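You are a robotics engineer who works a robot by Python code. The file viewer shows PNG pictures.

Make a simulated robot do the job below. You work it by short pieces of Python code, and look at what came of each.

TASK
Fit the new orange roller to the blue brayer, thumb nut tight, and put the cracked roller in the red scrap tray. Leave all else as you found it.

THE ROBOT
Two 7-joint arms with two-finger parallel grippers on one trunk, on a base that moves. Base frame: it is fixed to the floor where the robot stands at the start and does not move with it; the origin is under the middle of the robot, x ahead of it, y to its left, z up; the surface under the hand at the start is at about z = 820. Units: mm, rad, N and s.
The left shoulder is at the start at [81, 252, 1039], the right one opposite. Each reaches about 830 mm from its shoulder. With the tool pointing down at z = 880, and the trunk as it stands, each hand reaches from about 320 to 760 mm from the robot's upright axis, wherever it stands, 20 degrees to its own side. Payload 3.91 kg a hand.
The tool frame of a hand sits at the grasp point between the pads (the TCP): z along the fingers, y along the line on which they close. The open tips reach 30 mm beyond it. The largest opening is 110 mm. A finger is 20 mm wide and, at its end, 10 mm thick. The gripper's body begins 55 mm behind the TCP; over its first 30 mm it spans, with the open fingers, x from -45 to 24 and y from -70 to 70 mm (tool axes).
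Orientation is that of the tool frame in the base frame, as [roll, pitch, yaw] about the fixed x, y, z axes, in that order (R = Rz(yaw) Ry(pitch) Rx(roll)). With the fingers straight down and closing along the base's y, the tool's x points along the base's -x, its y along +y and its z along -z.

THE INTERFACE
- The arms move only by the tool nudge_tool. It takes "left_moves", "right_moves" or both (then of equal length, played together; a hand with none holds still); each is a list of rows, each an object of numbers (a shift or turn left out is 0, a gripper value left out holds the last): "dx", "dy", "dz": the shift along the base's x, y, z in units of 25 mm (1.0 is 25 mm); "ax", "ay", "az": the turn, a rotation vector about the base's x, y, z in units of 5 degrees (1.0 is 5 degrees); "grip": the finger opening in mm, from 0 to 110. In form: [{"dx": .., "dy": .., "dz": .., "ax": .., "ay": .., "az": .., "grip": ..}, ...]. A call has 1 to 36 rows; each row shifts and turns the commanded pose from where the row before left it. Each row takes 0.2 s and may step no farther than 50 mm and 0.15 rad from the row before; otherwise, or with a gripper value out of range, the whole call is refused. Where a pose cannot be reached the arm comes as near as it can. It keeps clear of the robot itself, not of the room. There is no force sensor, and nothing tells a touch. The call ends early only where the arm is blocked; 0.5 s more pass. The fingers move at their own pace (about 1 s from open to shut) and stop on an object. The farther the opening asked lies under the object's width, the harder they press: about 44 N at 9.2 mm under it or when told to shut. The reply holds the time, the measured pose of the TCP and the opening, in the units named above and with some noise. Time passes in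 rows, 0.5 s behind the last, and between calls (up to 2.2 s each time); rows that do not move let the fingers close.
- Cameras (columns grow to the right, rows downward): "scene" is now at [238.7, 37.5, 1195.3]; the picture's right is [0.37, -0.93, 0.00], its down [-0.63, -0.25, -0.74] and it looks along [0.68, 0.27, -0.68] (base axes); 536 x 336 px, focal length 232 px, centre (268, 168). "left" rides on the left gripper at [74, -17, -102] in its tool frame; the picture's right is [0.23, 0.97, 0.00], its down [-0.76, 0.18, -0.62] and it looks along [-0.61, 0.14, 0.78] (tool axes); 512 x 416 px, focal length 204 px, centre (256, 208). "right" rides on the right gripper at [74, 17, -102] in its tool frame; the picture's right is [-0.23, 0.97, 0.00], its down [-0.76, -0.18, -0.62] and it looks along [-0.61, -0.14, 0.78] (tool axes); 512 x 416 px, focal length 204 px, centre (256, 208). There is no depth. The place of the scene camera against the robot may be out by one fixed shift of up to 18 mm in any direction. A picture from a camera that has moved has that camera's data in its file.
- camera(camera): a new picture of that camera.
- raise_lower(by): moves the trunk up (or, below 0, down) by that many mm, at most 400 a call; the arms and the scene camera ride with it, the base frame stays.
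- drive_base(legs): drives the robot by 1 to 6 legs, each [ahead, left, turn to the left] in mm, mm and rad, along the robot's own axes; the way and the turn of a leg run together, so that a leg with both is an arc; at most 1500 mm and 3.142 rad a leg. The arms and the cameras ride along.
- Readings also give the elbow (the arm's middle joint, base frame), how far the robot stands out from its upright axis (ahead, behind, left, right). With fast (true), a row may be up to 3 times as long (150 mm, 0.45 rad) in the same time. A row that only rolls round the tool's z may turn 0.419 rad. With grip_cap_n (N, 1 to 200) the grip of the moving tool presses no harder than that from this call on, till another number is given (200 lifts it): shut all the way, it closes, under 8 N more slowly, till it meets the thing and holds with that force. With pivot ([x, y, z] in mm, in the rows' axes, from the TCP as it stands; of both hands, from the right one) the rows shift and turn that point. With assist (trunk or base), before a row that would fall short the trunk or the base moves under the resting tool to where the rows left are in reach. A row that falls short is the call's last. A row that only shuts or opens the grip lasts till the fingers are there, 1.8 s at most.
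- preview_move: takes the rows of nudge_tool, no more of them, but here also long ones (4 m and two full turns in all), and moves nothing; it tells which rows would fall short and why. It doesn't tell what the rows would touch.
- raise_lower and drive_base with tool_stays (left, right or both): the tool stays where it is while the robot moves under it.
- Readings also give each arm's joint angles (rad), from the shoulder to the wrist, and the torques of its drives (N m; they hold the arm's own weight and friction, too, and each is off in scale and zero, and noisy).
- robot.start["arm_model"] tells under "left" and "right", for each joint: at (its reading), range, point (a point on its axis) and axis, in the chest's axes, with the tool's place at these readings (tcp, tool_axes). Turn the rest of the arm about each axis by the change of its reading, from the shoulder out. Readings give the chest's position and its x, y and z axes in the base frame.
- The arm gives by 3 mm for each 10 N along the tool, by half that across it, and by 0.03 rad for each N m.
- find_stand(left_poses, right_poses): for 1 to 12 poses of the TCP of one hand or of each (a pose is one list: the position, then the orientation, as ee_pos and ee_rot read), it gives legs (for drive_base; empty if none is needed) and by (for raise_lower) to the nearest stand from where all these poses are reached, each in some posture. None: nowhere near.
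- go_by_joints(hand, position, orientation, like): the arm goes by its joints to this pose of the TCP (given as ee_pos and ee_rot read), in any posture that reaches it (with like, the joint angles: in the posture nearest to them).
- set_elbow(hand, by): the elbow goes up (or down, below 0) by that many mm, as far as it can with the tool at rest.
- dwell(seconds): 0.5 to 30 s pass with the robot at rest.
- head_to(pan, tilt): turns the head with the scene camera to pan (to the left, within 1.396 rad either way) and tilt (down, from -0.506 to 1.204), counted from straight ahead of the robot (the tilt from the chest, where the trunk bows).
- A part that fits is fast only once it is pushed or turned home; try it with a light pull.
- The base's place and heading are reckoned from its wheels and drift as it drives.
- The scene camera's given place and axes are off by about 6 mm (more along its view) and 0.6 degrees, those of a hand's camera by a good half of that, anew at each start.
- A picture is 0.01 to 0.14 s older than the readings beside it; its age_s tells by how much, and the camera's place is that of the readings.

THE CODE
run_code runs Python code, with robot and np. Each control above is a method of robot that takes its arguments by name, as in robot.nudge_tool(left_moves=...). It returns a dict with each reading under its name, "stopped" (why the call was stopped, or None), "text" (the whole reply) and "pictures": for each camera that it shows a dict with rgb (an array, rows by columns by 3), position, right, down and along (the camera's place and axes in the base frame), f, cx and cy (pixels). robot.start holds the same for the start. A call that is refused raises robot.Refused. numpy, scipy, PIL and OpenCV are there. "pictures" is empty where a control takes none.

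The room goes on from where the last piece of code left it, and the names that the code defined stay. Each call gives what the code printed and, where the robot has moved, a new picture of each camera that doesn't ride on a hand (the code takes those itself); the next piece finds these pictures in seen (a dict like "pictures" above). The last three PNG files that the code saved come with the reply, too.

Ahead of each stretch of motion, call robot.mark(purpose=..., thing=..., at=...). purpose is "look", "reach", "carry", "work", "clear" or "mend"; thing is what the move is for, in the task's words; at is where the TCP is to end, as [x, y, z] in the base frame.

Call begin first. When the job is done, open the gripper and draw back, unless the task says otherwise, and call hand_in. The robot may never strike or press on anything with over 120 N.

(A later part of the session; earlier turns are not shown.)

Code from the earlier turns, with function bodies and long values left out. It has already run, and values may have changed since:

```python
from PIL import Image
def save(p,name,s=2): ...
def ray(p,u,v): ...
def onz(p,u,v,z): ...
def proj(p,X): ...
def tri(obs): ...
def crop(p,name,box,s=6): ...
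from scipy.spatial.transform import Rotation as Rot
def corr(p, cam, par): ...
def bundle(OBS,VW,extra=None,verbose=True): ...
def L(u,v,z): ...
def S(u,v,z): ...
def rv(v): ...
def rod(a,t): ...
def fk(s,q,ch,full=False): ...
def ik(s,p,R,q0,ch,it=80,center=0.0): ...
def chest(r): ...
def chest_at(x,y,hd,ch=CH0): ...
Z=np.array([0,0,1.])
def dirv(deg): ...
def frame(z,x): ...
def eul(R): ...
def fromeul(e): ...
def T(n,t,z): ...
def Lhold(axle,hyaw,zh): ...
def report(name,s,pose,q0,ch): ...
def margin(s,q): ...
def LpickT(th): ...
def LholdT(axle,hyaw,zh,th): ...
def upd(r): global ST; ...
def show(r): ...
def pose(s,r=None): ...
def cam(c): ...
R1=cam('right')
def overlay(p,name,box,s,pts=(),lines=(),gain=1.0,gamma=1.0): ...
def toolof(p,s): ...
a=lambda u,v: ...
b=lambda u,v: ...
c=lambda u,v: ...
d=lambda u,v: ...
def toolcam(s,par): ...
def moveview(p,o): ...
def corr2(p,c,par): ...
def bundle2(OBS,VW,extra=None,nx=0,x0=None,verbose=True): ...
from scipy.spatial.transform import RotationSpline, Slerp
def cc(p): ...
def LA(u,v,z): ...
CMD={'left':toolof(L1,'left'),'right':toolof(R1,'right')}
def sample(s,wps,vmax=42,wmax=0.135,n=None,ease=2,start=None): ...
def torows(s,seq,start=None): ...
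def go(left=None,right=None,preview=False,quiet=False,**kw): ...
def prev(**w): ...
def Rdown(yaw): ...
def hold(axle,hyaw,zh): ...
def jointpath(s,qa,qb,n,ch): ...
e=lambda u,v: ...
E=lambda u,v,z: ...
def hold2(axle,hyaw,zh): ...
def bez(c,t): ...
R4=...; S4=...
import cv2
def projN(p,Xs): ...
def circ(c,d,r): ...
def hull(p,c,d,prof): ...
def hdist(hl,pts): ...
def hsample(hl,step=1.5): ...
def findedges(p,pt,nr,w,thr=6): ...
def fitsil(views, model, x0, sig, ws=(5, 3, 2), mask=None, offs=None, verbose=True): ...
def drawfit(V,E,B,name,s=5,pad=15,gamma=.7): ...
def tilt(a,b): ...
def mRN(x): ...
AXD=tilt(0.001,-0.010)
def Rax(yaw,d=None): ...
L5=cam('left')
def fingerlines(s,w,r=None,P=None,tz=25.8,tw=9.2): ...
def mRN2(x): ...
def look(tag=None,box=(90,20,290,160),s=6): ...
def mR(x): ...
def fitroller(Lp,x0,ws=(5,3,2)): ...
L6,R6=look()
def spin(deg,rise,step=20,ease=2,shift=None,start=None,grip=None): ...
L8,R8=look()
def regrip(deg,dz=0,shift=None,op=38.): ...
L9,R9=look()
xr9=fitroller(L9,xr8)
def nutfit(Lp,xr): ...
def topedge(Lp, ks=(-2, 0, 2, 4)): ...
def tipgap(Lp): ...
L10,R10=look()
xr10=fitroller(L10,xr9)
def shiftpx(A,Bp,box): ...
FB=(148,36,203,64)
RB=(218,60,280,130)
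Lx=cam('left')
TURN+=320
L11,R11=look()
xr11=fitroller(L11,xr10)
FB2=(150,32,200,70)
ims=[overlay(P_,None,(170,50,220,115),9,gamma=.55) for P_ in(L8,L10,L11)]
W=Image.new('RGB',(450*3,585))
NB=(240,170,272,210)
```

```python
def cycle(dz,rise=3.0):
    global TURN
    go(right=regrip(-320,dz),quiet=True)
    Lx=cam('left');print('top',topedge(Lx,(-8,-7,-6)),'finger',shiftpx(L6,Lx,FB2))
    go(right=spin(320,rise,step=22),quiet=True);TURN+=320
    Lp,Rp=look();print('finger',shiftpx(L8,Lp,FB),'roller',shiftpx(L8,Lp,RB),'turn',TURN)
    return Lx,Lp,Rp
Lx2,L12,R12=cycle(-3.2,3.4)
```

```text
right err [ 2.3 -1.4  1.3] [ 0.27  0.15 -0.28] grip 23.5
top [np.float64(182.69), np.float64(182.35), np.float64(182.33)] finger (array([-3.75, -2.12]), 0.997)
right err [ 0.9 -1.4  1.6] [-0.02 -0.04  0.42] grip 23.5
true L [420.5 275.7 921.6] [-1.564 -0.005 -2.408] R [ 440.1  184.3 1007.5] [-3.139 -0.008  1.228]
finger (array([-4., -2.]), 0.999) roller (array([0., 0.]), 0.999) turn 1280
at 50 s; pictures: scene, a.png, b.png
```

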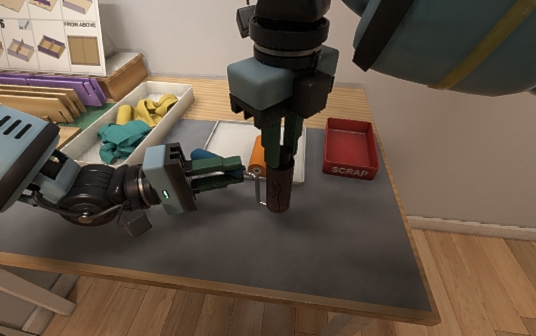

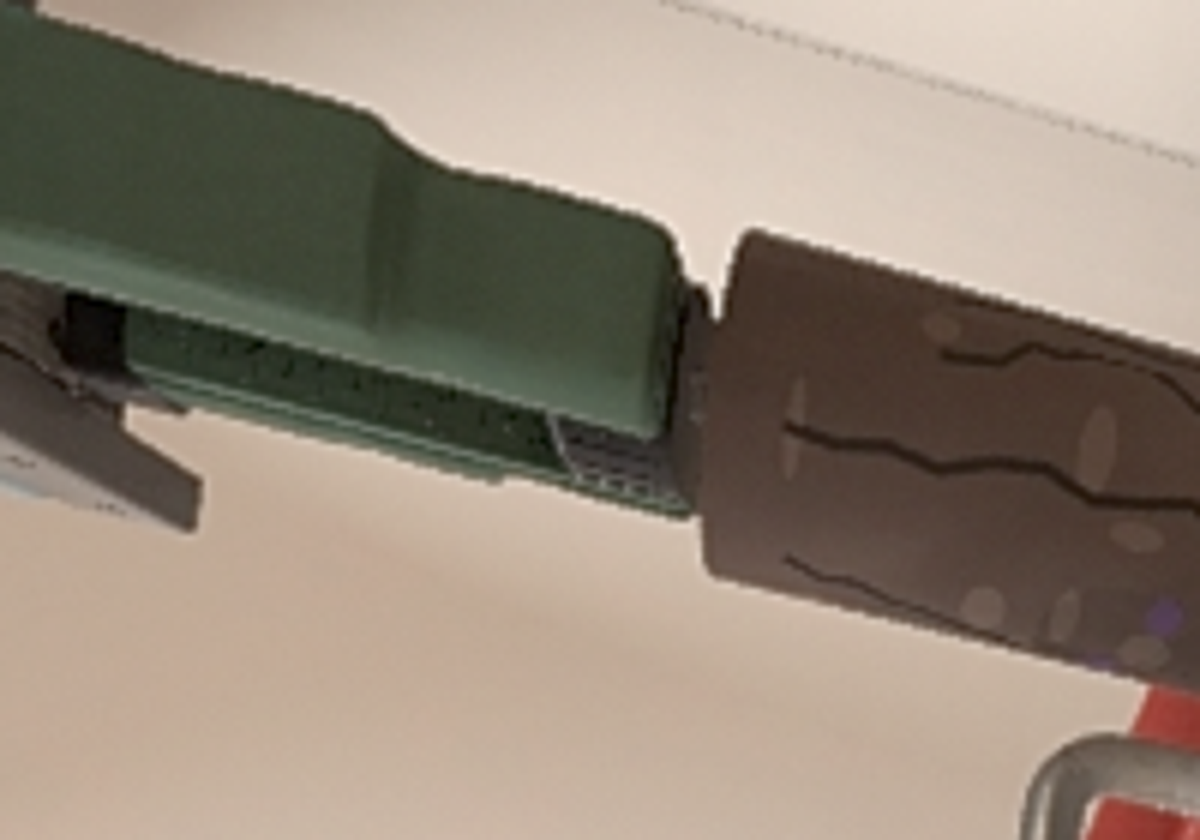

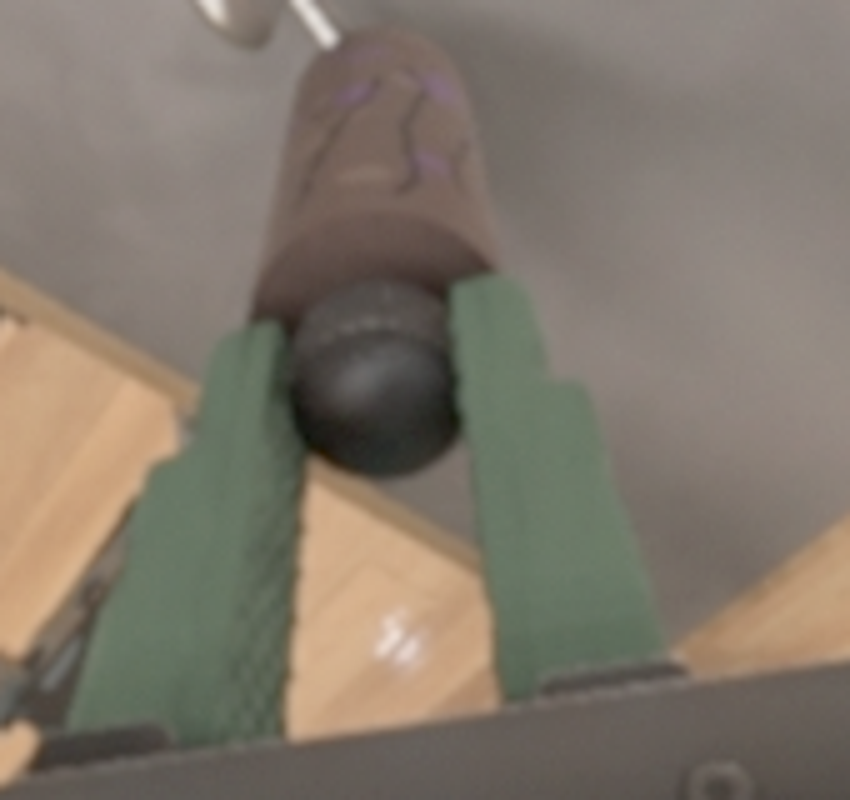

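```python
Lx3,L13,R13=cycle(-2.6,3.5)
```

```text
right err [ 2.3 -1.5  2.4] [0.12 0.04 0.01] grip 23.8
top [np.float64(181.31), np.float64(181.3), np.float64(181.29)] finger (array([-4.88, -1.88]), 0.997)
right err [ 2.2 -0.4  3.1] [0.09 0.1  0.07] grip 23.7
true L [420.9 276.3 923.4] [-1.568 -0.006 -2.405] R [ 439.9  185.2 1008.7] [-3.135 -0.007  1.225]
finger (array([-9.62, -3.  ]), 0.998) roller (array([ 0.88, -0.12]), 0.997) turn 1600
at 58 s; pictures: scene, a.png, b.png
```

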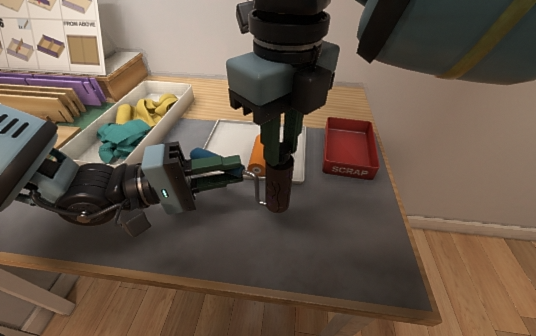

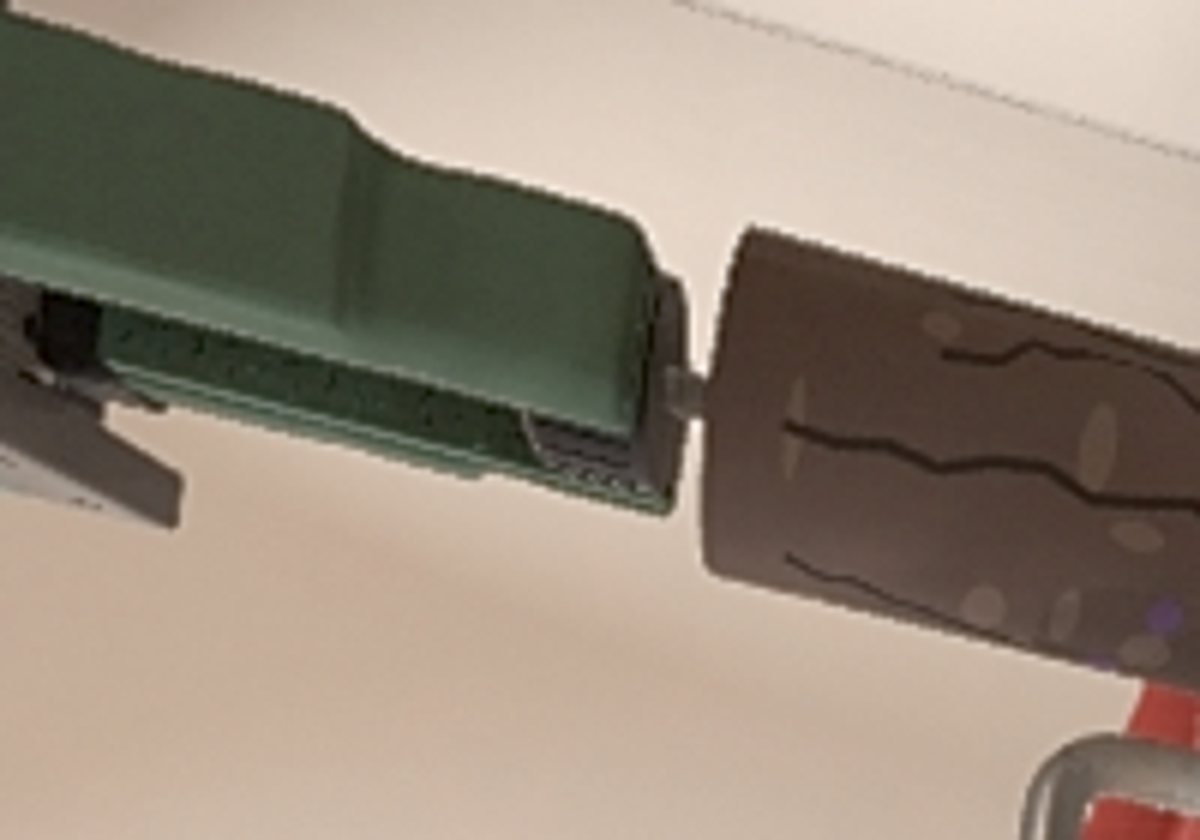

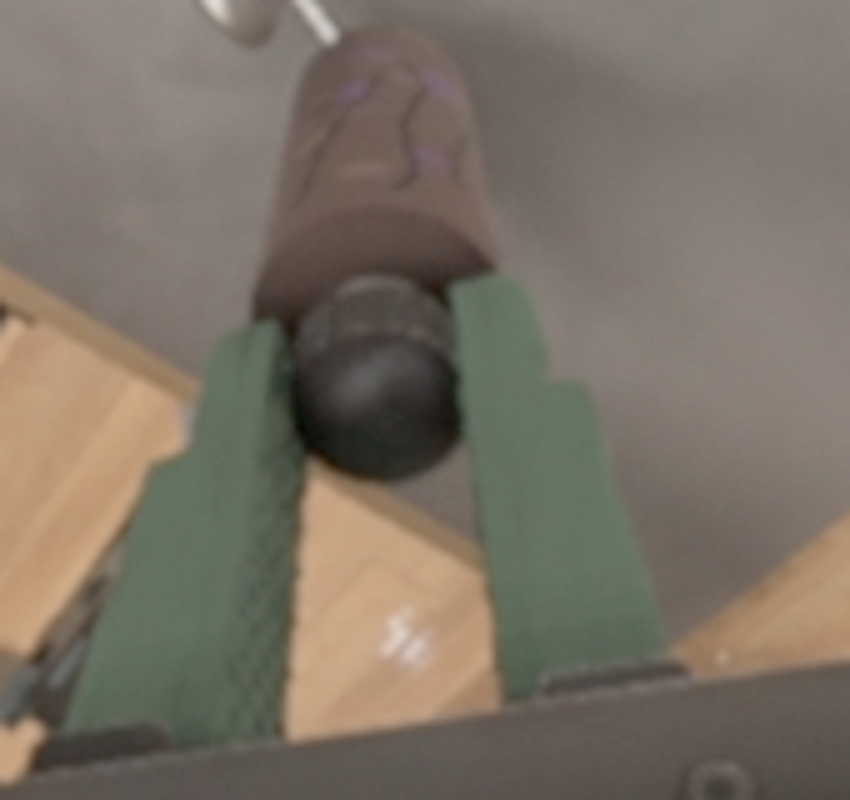

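```python
p,R=CMD['right'];FREE_CMD=(p.copy(),R.copy())
robot.mark(purpose='carry',thing='thumb nut',at=T(480,-130,851).round().tolist())
go(right=sample('right',[(p+AXD*16,R,None,8)],ease=1))
L14=cam('left');R14=cam('right');S14=cam('scene')
overlay(L14,'a.png',(150,40,230,120),12,gamma=.55);overlay(R14,'b.png',(200,120,310,230),8,gamma=.6);overlay(S14,'c.png',(255,135,305,185),16,gamma=.55)
print(toolof(R14,'right')[0])
```

```text
t 59.4 stopped None
left [419.4, 276.1, 920.7] [-1.571, -0.006, -2.409] grip 23.4 q [-0.22, 2.26, 0.133, 2.269, -1.616, -0.894, -1.616] tq [12.63, 6.35, 5.83, -1.52, -0.03, -1.4, 0.13] elb [149.0, 548.9, 1161.4]
right [441.0, 185.9, 1025.5] [-3.133, -0.01, 1.223] grip 23.7 q [2.435, -0.08, -1.354, 1.29, 1.791, -1.813, -2.737] tq [18.85, 1.72, 6.12, -2.95, 0.33, -0.35, -0.08] elb [426.6, -109.9, 1131.9]
base [2.3, 2.3, 0.199] chest [63.1, 12.2, 1047.4] [0.8146, 0.1657, -0.5559] out [546.0, 316.0, 587.0, 311.0]
["right joints allow a turn about the tool's z of: [5.934, -0.175]"]
right err [ 3.1 -0.7  2.3] [0.13 0.21 0.08] grip 23.7
[ 440.13846253  184.591339   1024.50444915]
at 59 s; pictures: scene, a.png, b.png, c.png
```

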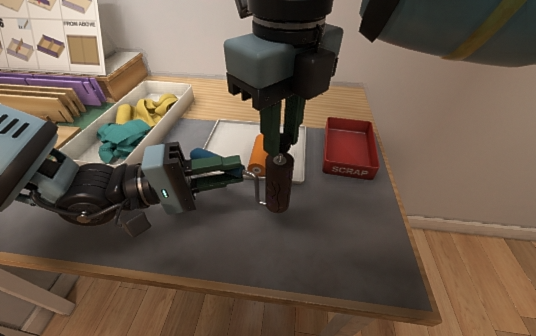

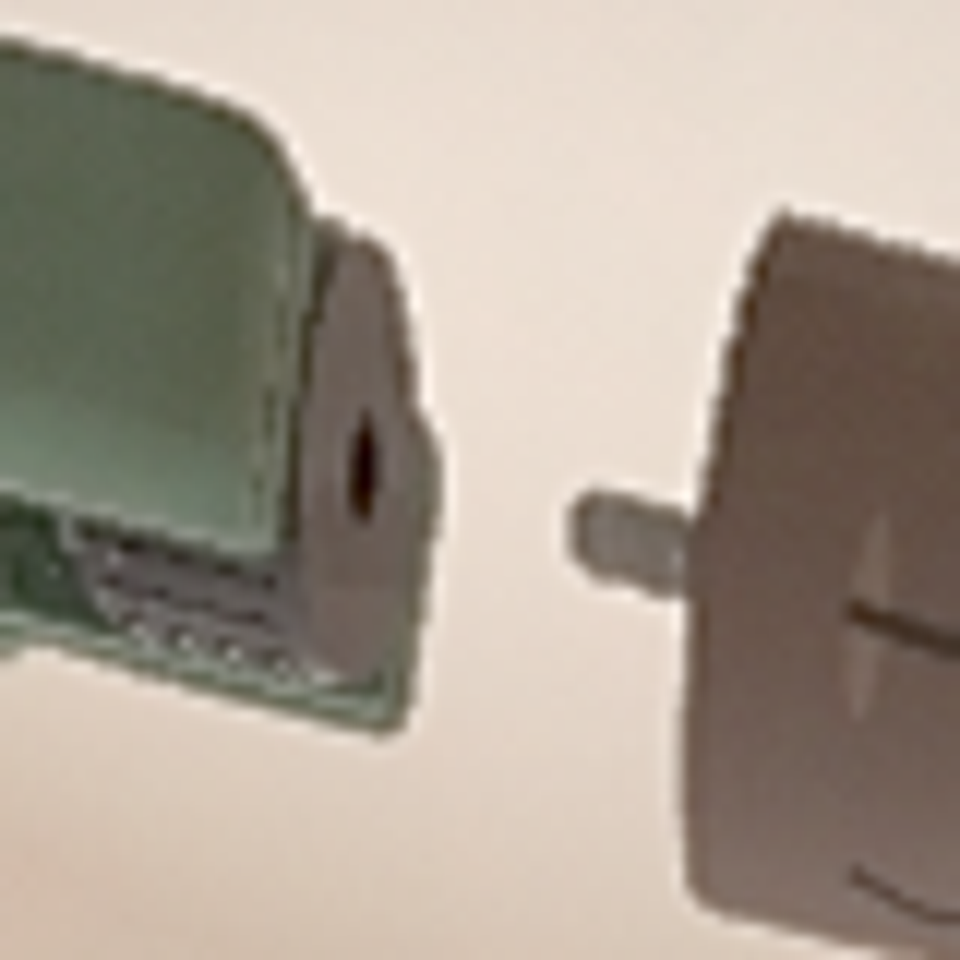

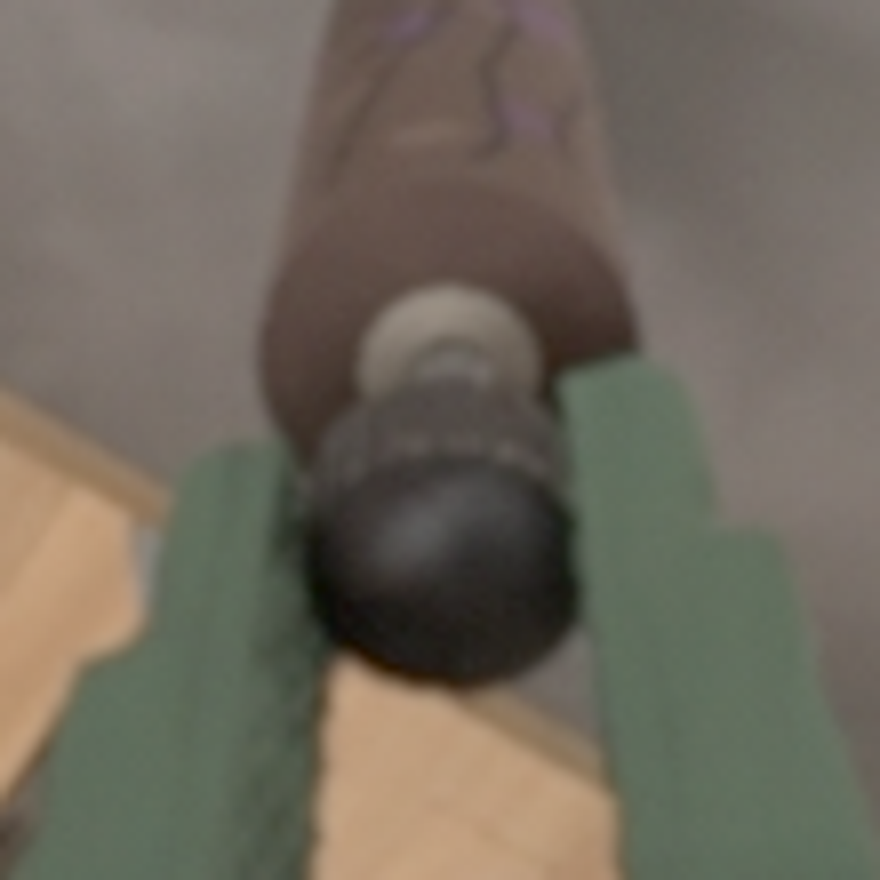

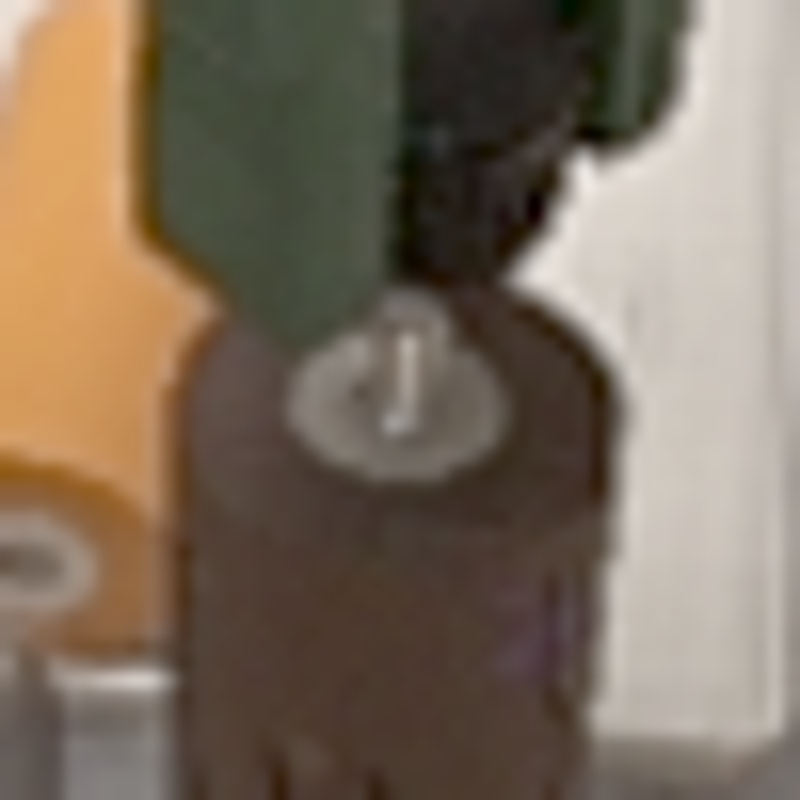

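```python
p,R=CMD['right'];NS=T(480,-130,0)
Ry=lambda dy:rv(-R[:,2]*np.radians(dy))@R
sr=sample('right',[(p+[18,-55,0],Ry(-50),None,30),(NS+[-3,10,935],Ry(-140)),(NS+Z*862,Ry(-190),None,28)],wmax=.36)
r=go(right=sr,preview=True)
if 'every row' in r['text']:
    go(right=sr)
    R15=cam('right');S15=cam('scene');L15=cam('left');print(toolof(R15,'right')[0]);save(R15,'b.png');save(L15,'a.png')
```

```text
[11] every row is in reach
Traceback (most recent call last):
  File "code40", line 7, in <module>
    go(right=sr)
    ~~^^^^^^^^^^
  File "code14", line 44, in go
    r=robot.nudge_tool(**args,**kw)
Refused: row 2 steps farther than a row can; nothing moved
at 59 s; pictures: scene
```

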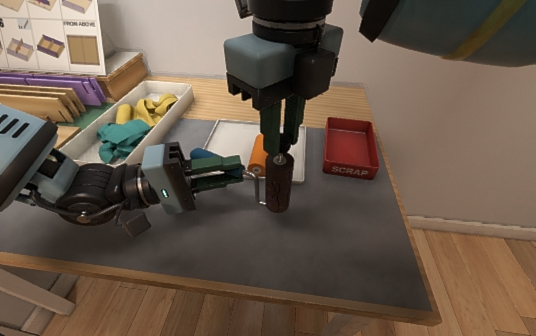

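```python
sr=sample('right',[(p+[18,-55,0],Ry(-28),None,30),(NS+[-3,10,935],Ry(-70)),(NS+Z*862,Ry(-100),None,28)],wmax=.14)
r=go(right=sr,preview=True)
if 'every row' in r['text']:
    go(right=sr)
    R15=cam('right');S15=cam('scene');L15=cam('left');print(toolof(R15,'right')[0]);save(R15,'b.png');save(L15,'a.png')
```

```text
[14] every row is in reach
t 62.7 stopped None
left [419.4, 276.0, 920.7] [-1.569, -0.006, -2.409] grip 23.4 q [-0.243, 2.262, 0.14, 2.26, -1.618, -0.901, -1.623] tq [12.64, 5.97, 5.74, -1.51, -0.04, -1.37, 0.19] elb [154.2, 546.8, 1163.9]
right [494.4, 50.7, 863.4] [-3.133, 0.001, -0.517] grip 23.7 q [2.274, 0.368, -1.676, 1.735, 1.665, -1.484, -1.065] tq [19.42, 0.08, 7.25, -2.11, 0.3, -0.37, -0.13] elb [459.9, -256.5, 1076.3]
base [2.2, 2.3, 0.199] chest [62.7, 12.3, 1050.4] [0.8167, 0.1661, -0.5527] out [561.0, 315.0, 587.0, 405.0]
["right joints allow a turn about the tool's z of: [4.538, -1.92]"]
right err [-0.3  0.   1.4] [-0.12 -0.25  0.38] grip 23.7
[494.61346378  49.84594013 863.81052844]
at 63 s; pictures: scene, b.png, a.png
```

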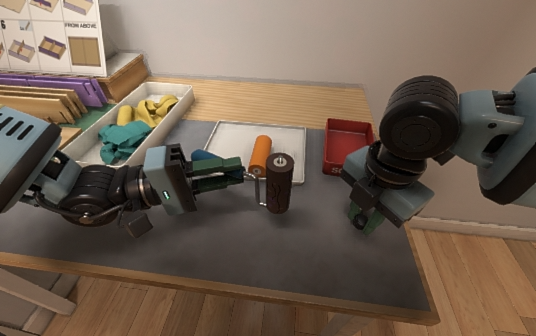

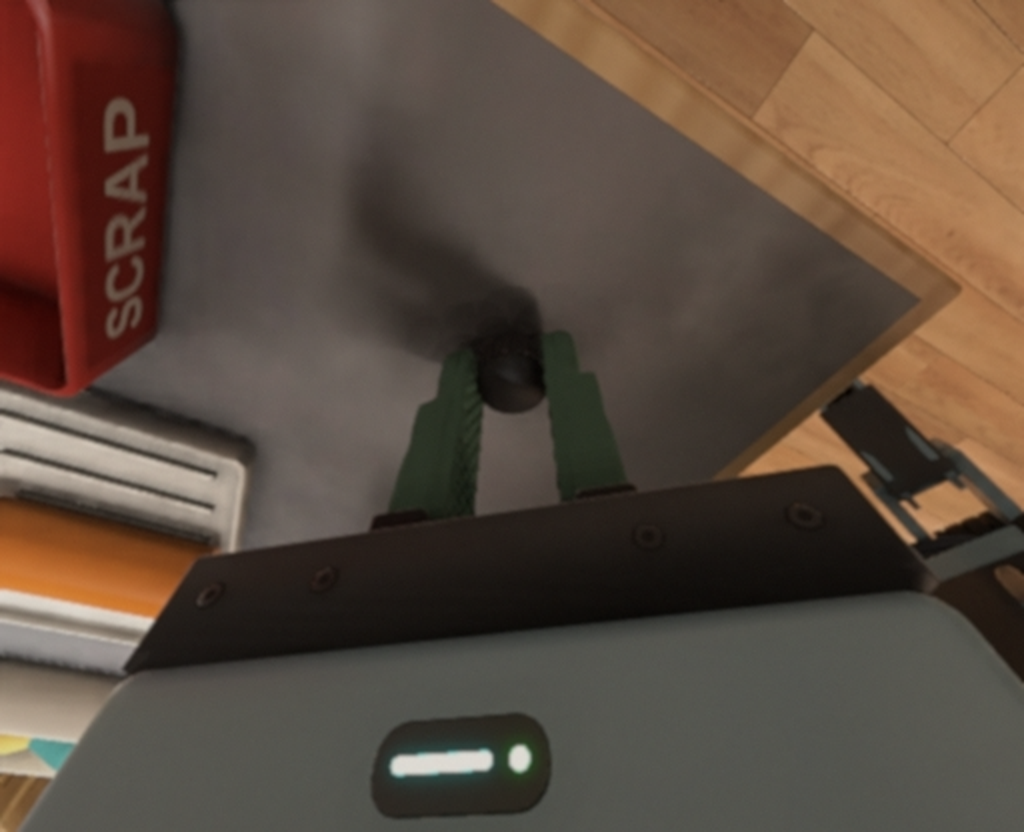

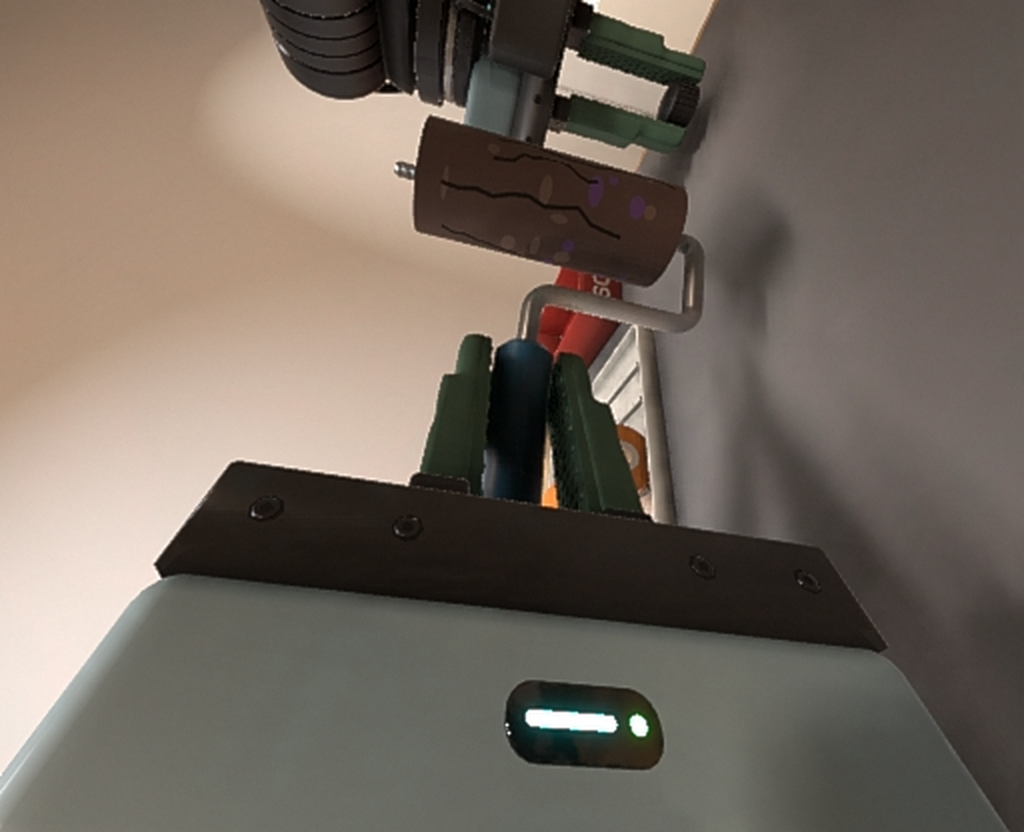

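```python
r15=cc(R15)
print(tri([(r15,921/2,300/2),(cc(R4),385/2,374/2),(cc(R1),186/2,260/2)]))
print(tri([(r15,962/2,289/2),(cc(R1),164/2,248/2)]))
print('rib1',tri([(r15,211/2,507/2),(cc(R4),706/2,150/2)]),'rib2',tri([(r15,216/2,474/2),(cc(R4),688/2,194/2)]))
print(onz(r15,921/2,150,820),onz(cc(R4),385/2,374/2,820),onz(cc(S4),1288/3,934/3,820))
```

```text
(array([410.88720305, -70.38839492, 823.3705704 ]), [array([ 0.1, -0.5]), array([-0.3, -0.9]), array([-0.7,  0.9])])
(array([402.45927914, -82.96242293, 819.95679574]), [array([-1.1,  0.1]), array([-0.5,  0. ])])
rib1 (array([533.24544945, 227.70876445, 828.73730667]), [array([-0.9,  0. ]), array([-0.5, -0.2])]) rib2 (array([542.73402386, 201.39394005, 828.75317001]), [array([-1.7, -0. ]), array([-0.9, -0.3])])
[407.16419258 -71.85102926 820.        ] [412.14909479 -74.51522449 820.        ] [408.23032076 -72.11992558 820.        ]
at 63 s; pictures: none, as the robot has not moved
```

```python
p,R=CMD['right'];g=p-Z*11.8
go(right=sample('right',[(g,R,None,5)],ease=1))
R16=cam('right');print(toolof(R16,'right')[0],shiftpx(R15,R16,NB))
NUTSET_CMD=(g.copy(),R.copy());NUTSET_TRUE=toolof(R16,'right')
xr15=fitroller(L15,xr11)
```

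```text
t 63.7 stopped None
left [419.4, 276.1, 920.8] [-1.569, -0.006, -2.409] grip 23.4 q [-0.241, 2.262, 0.138, 2.262, -1.618, -0.899, -1.621] tq [12.37, 5.34, 6.05, -1.5, -0.1, -1.43, 0.15] elb [154.2, 546.8, 1163.9]
right [495.5, 51.2, 851.7] [-3.133, 0.001, -0.515] grip 23.7 q [2.253, 0.368, -1.684, 1.735, 1.644, -1.47, -1.066] tq [18.98, -0.78, 6.97, -2.44, 0.22, -0.28, -0.04] elb [464.3, -256.4, 1067.7]
base [2.2, 2.3, 0.199] chest [62.7, 12.3, 1050.4] [0.8167, 0.1661, -0.5527] out [561.0, 315.0, 587.0, 405.0]
["right joints allow a turn about the tool's z of: [4.014, -1.92]"]
right err [0.8 0.5 1.5] [-0.12 -0.25  0.49] grip 23.7
[495.86338159  49.03827361 852.48287803] (array([0.12, 0.12]), 0.982)
fit [439.5958 188.503  972.4683  -0.0009  -0.0023] offs [-0.  0. -0.]
[(0, 0, 204, np.float64(0.11))]
at 64 s; pictures: scene
```

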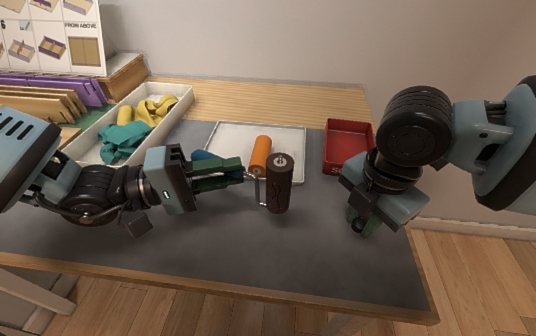

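```python
p,R=CMD['right']
robot.mark(purpose='clear',thing='thumb nut',at=(p+Z*40).tolist())
go(right=[(p,R,44.)],quiet=True)
R17=cam('right');print('nut shift',shiftpx(R16,R17,(246,172,266,208)))
ims=[overlay(P_,None,(215,150,300,230),7,gamma=.5) for P_ in(R16,R17)]
W=Image.new('RGB',(595*2,560))
for i,im in enumerate(ims):W.paste(im,(595*i,0))
W.save('a.png')
AZ=55;dd=dirv(AZ);RRo=frame(dd-Z,-dd-Z)
top=np.array([440.3,185.8,972.0])
offR=np.array([1.8,-1.3,2.0])
gR=top-Z*38-17*RRo[:,2]-offR;preR=gR-62*RRo[:,2]
mid=Slerp([0,1],Rot.from_matrix([R,RRo]))([0.08]).as_matrix()[0]
sr=sample('right',[(p+Z*32,mid,48,16),(preR,RRo,62)],wmax=.14)
for a_,b_,c_ in sr[::2]:print(a_.round(),(a_+29*b_[:,2]).round(),(a_+b_@[74,17,-102]).round())
go(right=sr,preview=True);
```

```text
right err [-0.3 -0.5  1.7] [-0.05 -0.36 -0.03] grip 43.8
nut shift (array([ 0.75, -0.75]), 0.867)
[495.  51. 857.] [495.  51. 828.] [549.  -5. 958.]
[495.  51. 885.] [494.  53. 857.] [543. -19. 981.]
[491.  55. 910.] [491.  61. 882.] [521. -37. 993.]
[481.  64. 933.] [483.  75. 906.] [ 489.  -42. 1002.]
[467.  79. 954.] [470.  93. 928.] [ 449.  -34. 1008.]
[447. 100. 971.] [453. 115. 947.] [ 402.  -13. 1010.]
[423. 124. 983.] [433. 141. 961.] [ 352.   22. 1009.]
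[406. 141. 988.] [418. 158. 967.] [ 321.   49. 1008.]
[15] every row is in reach
at 64 s; pictures: scene, a.png
```

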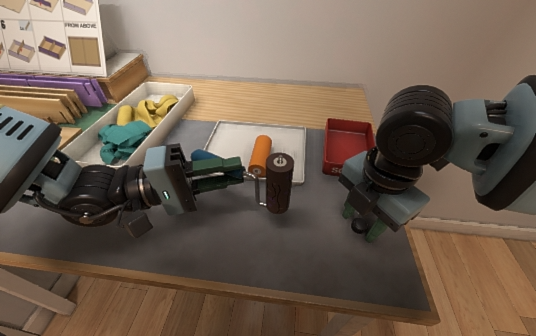

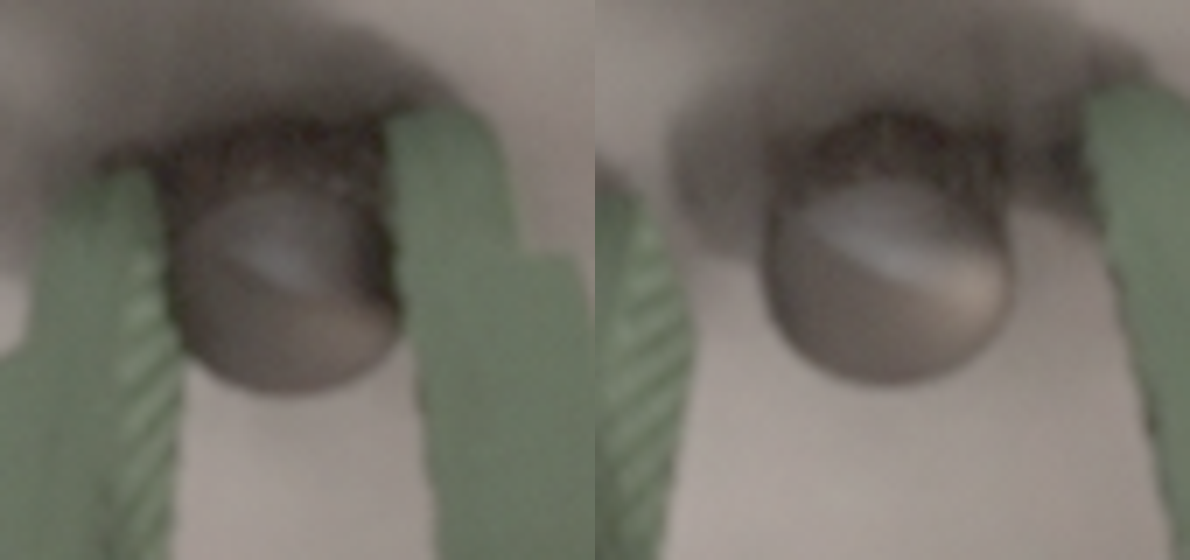

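```python
robot.mark(purpose='reach',thing='cracked roller',at=gR.tolist())
go(right=sr)
L18=cam('left');R18=cam('right');save(R18,'b.png');save(L18,'a.png')
pr,Rr=toolof(R18,'right');print(pr)
xl18=fitroller(L18,xr15)
xr18,V,E_,B=fitsil([cc(R18)],mR,np.r_[top,0,0],np.array([10,10,10,.05,.05]),ws=(6,4,2,2));drawfit(V,E_,B,'c.png')
for x in(xl18,xr18):print('top in right tool',Rr.T@(x[:3]-pr),Rr.T@tilt(x[3],x[4]))
```

```text
t 67.7 stopped None
left [419.5, 276.0, 920.9] [-1.569, -0.006, -2.409] grip 23.4 q [-0.215, 2.258, 0.131, 2.271, -1.616, -0.892, -1.614] tq [11.96, 6.04, 5.79, -1.7, -0.09, -1.41, 0.14] elb [149.6, 548.0, 1162.8]
right [406.8, 140.2, 990.9] [-3.14, 0.782, -2.179] grip 61.8 q [2.407, 0.349, -1.482, 2.211, 1.131, -1.253, 1.232] tq [15.49, 0.29, 6.51, -4.17, -0.2, -0.06, -0.07] elb [451.0, -252.4, 1115.4]
base [2.3, 2.3, 0.199] chest [64.6, 12.7, 1045.6] [0.814, 0.1655, -0.5567] out [491.0, 316.0, 588.0, 401.0]
["right joints allow a turn about the tool's z of: [2.269, -4.538]"]
right err [ 0.3 -1.1  3. ] [-0.2   0.06  0.09] grip 61.8
[409.33425448 139.90070428 989.69286593]
fit [439.817  188.4651 972.6998   0.0008  -0.0024] offs [-0.  0. -0.]
[(0, 0, 204, np.float64(0.09))]
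fit [443.3226 188.2537 971.1709   0.0177   0.0119] offs [-0. -0.  0.]
[(0, 0, 186, np.float64(0.14))]
top in right tool [-28.59755035   2.75003803  52.45073097] [-0.70451892 -0.00490897 -0.70966823]
top in right tool [-28.80784254  -0.24436785  54.83001826] [-0.71957947 -0.01062234 -0.69432885]
at 68 s; pictures: scene, b.png, a.png, c.png
```

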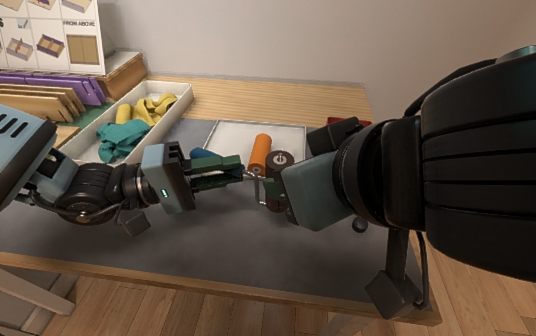

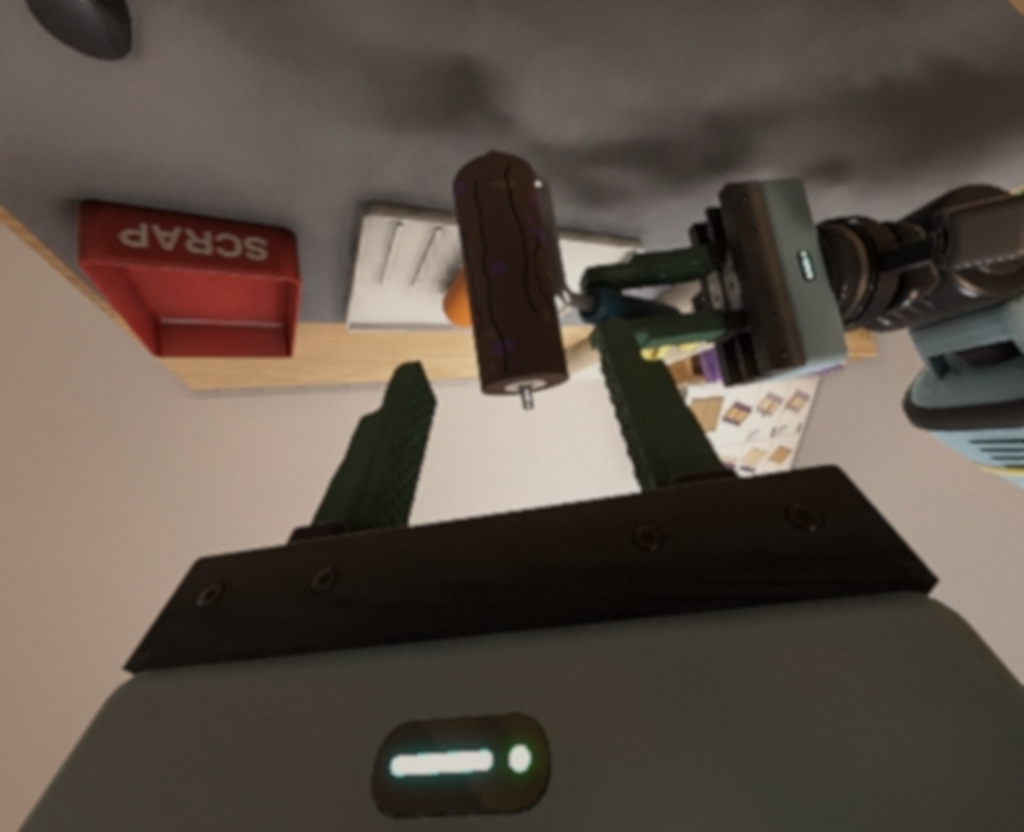

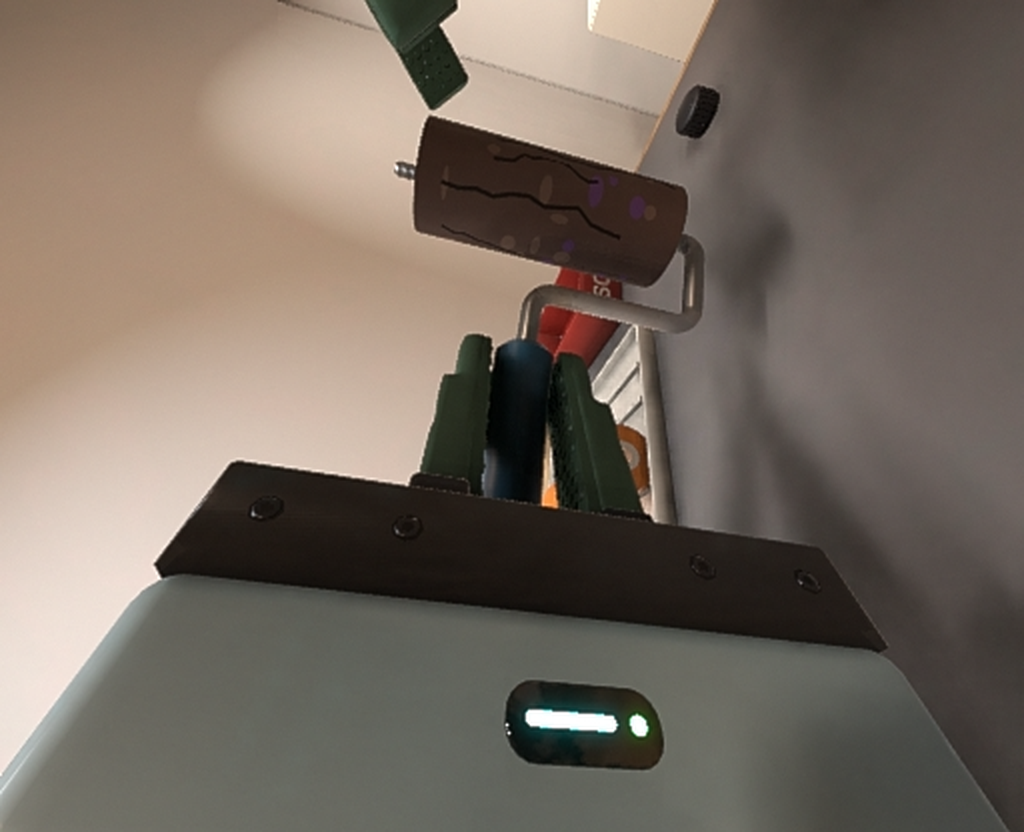

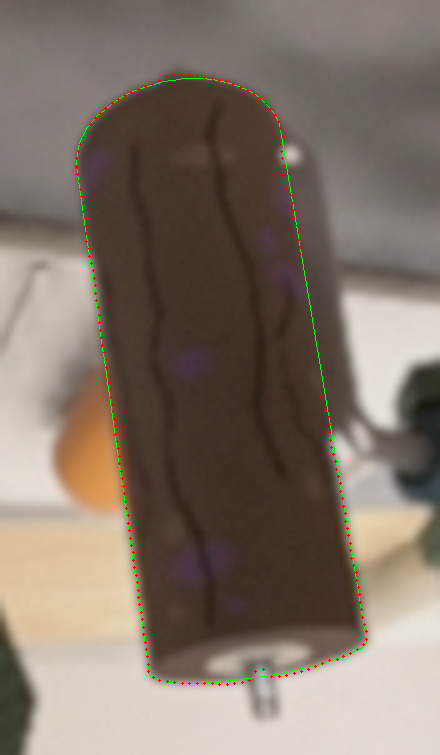

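```python
p,R=CMD['right'];g=p+R@np.array([-1.6,-1.0,62.3])
go(right=sample('right',[(g,R,54,22)])+[(g,R,0.)])
L19=cam('left');R19=cam('right');save(R19,'b.png');save(L19,'a.png')
print(shiftpx(L18,L19,(285,85,335,135)),toolof(R19,'right')[0],toolof(L19,'left')[0],eul(toolof(L19,'left')[1]))
```

```text
t 69.6 stopped None
left [419.6, 276.1, 920.7] [-1.568, -0.004, -2.406] grip 23.4 q [-0.215, 2.258, 0.133, 2.271, -1.614, -0.892, -1.62] tq [12.55, 5.21, 5.84, -0.97, -0.15, -1.39, 0.16] elb [149.6, 548.0, 1162.8]
right [434.2, 176.5, 946.7] [-3.139, 0.783, -2.176] grip 39.1 q [2.307, 0.269, -1.56, 2.075, 1.0, -1.189, 1.196] tq [16.94, 0.73, 7.1, -3.36, -0.29, -0.2, -0.13] elb [464.2, -226.3, 1083.9]
base [2.2, 2.3, 0.199] chest [64.5, 12.7, 1045.6] [0.8141, 0.1656, -0.5566] out [502.0, 316.0, 588.0, 370.0]
["right joints allow a turn about the tool's z of: [2.793, -4.712]"]
right err [ 1.  -1.3  1.8] [-0.17 -0.01  0.22] grip 39.1
(array([-0.88,  0.88]), 0.902) [435.71327371 177.32858576 946.67020409] [421.06254814 276.40969684 923.25036539] [-1.56819127 -0.00426433 -2.40307421]
at 70 s; pictures: scene, b.png, a.png
```

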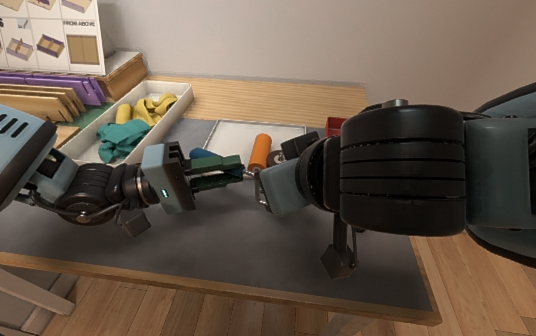

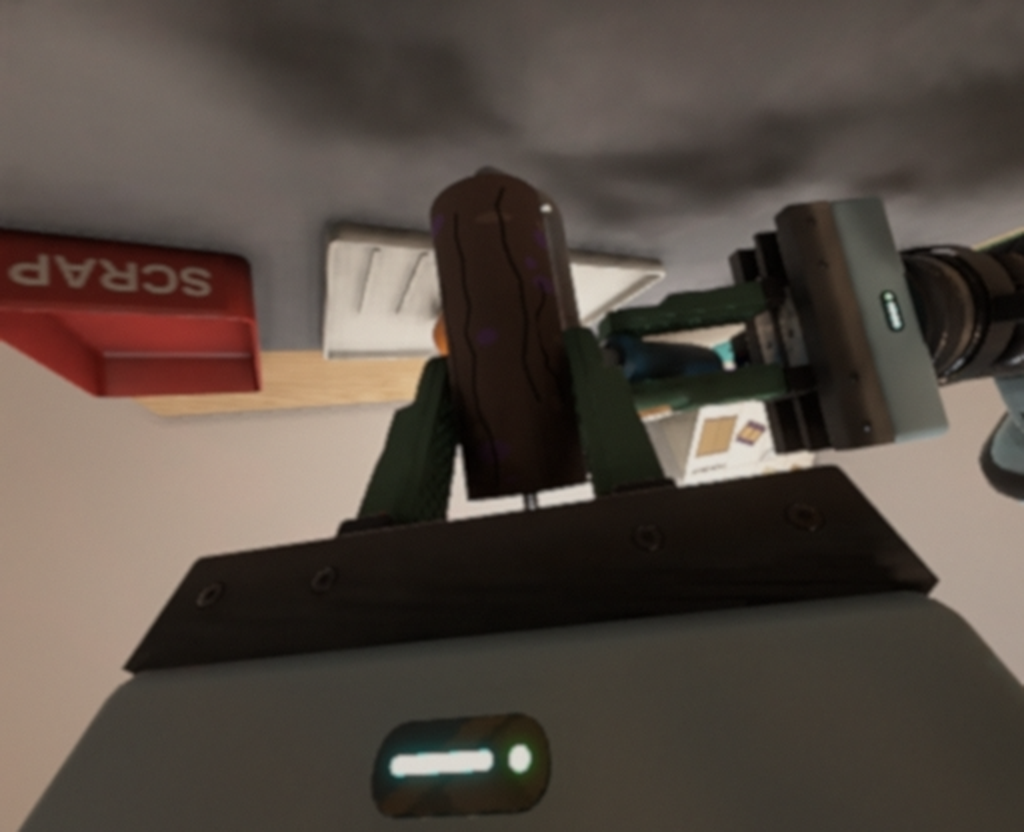

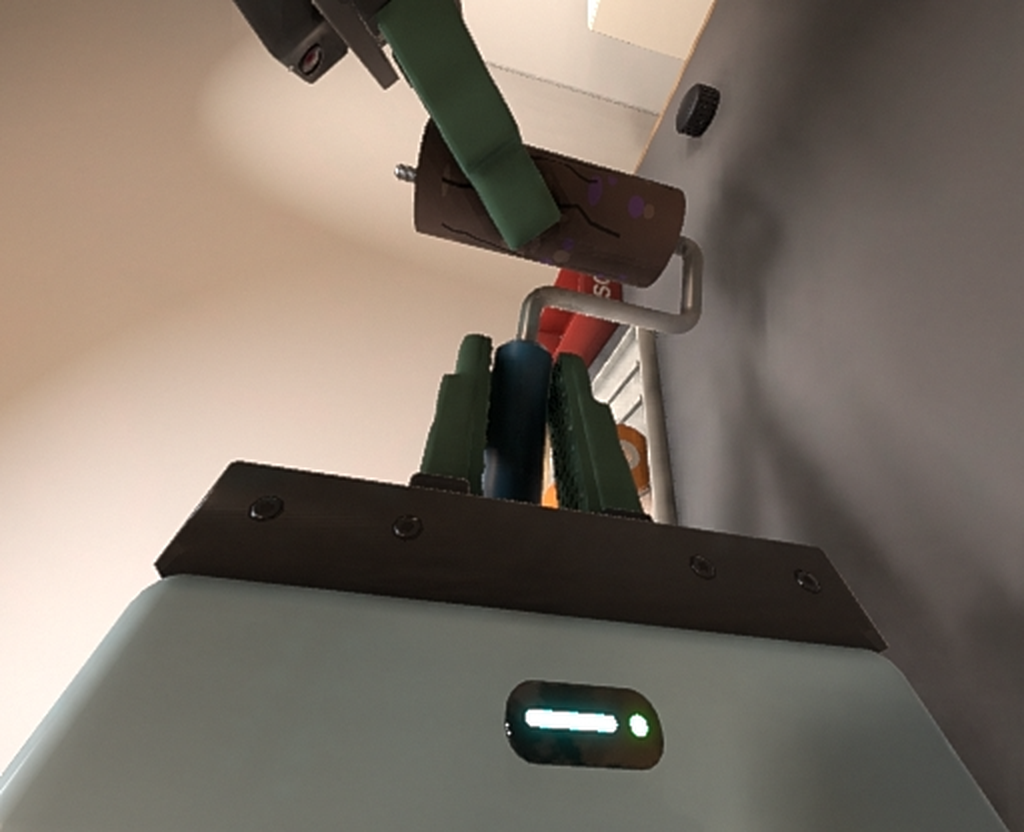

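```python
p,R=CMD['right'];ROLL_CMD=(p.copy(),R.copy());ROLL_TRUE=toolof(R19,'right')
AXD2=tilt(0.002,-0.003)
robot.mark(purpose='work',thing='cracked roller',at=(p+AXD2*125).tolist())
go(right=sample('right',[(p+AXD2*102,R,None,14)]))
L20=cam('left');R20=cam('right');save(R20,'b.png');save(L20,'a.png')
print(shiftpx(L19,L20,(315,140,355,170)),toolof(R20,'right')[0],toolof(L20,'left')[0],eul(toolof(L20,'left')[1]))
```

```text
t 72.0 stopped None
left [419.4, 276.0, 920.9] [-1.567, -0.008, -2.408] grip 23.4 q [-0.246, 2.262, 0.14, 2.26, -1.62, -0.902, -1.621] tq [11.9, 6.03, 5.14, -1.58, -0.14, -1.08, 0.07] elb [154.0, 549.0, 1163.4]
right [435.8, 175.6, 1048.9] [-3.138, 0.786, -2.176] grip 39.0 q [2.457, 0.267, -1.408, 1.981, 1.262, -1.253, 1.07] tq [16.35, 0.55, 7.16, -4.38, -0.46, 0.11, 0.0] elb [447.9, -224.9, 1143.3]
base [2.3, 2.3, 0.199] chest [62.8, 13.0, 1051.8] [0.817, 0.1662, -0.5522] out [503.0, 315.0, 587.0, 372.0]
["right joints allow a turn about the tool's z of: [2.443, -4.189]"]
right err [ 2.4 -1.9  2. ] [-0.05 -0.14  0.18] grip 39.0
(array([0.  , 0.12]), 0.846) [ 436.21794722  175.28125653 1050.99807519] [420.90097075 276.28673206 923.49469191] [-1.56546263 -0.00743303 -2.40513583]
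at 72 s; pictures: scene, b.png, a.png
```

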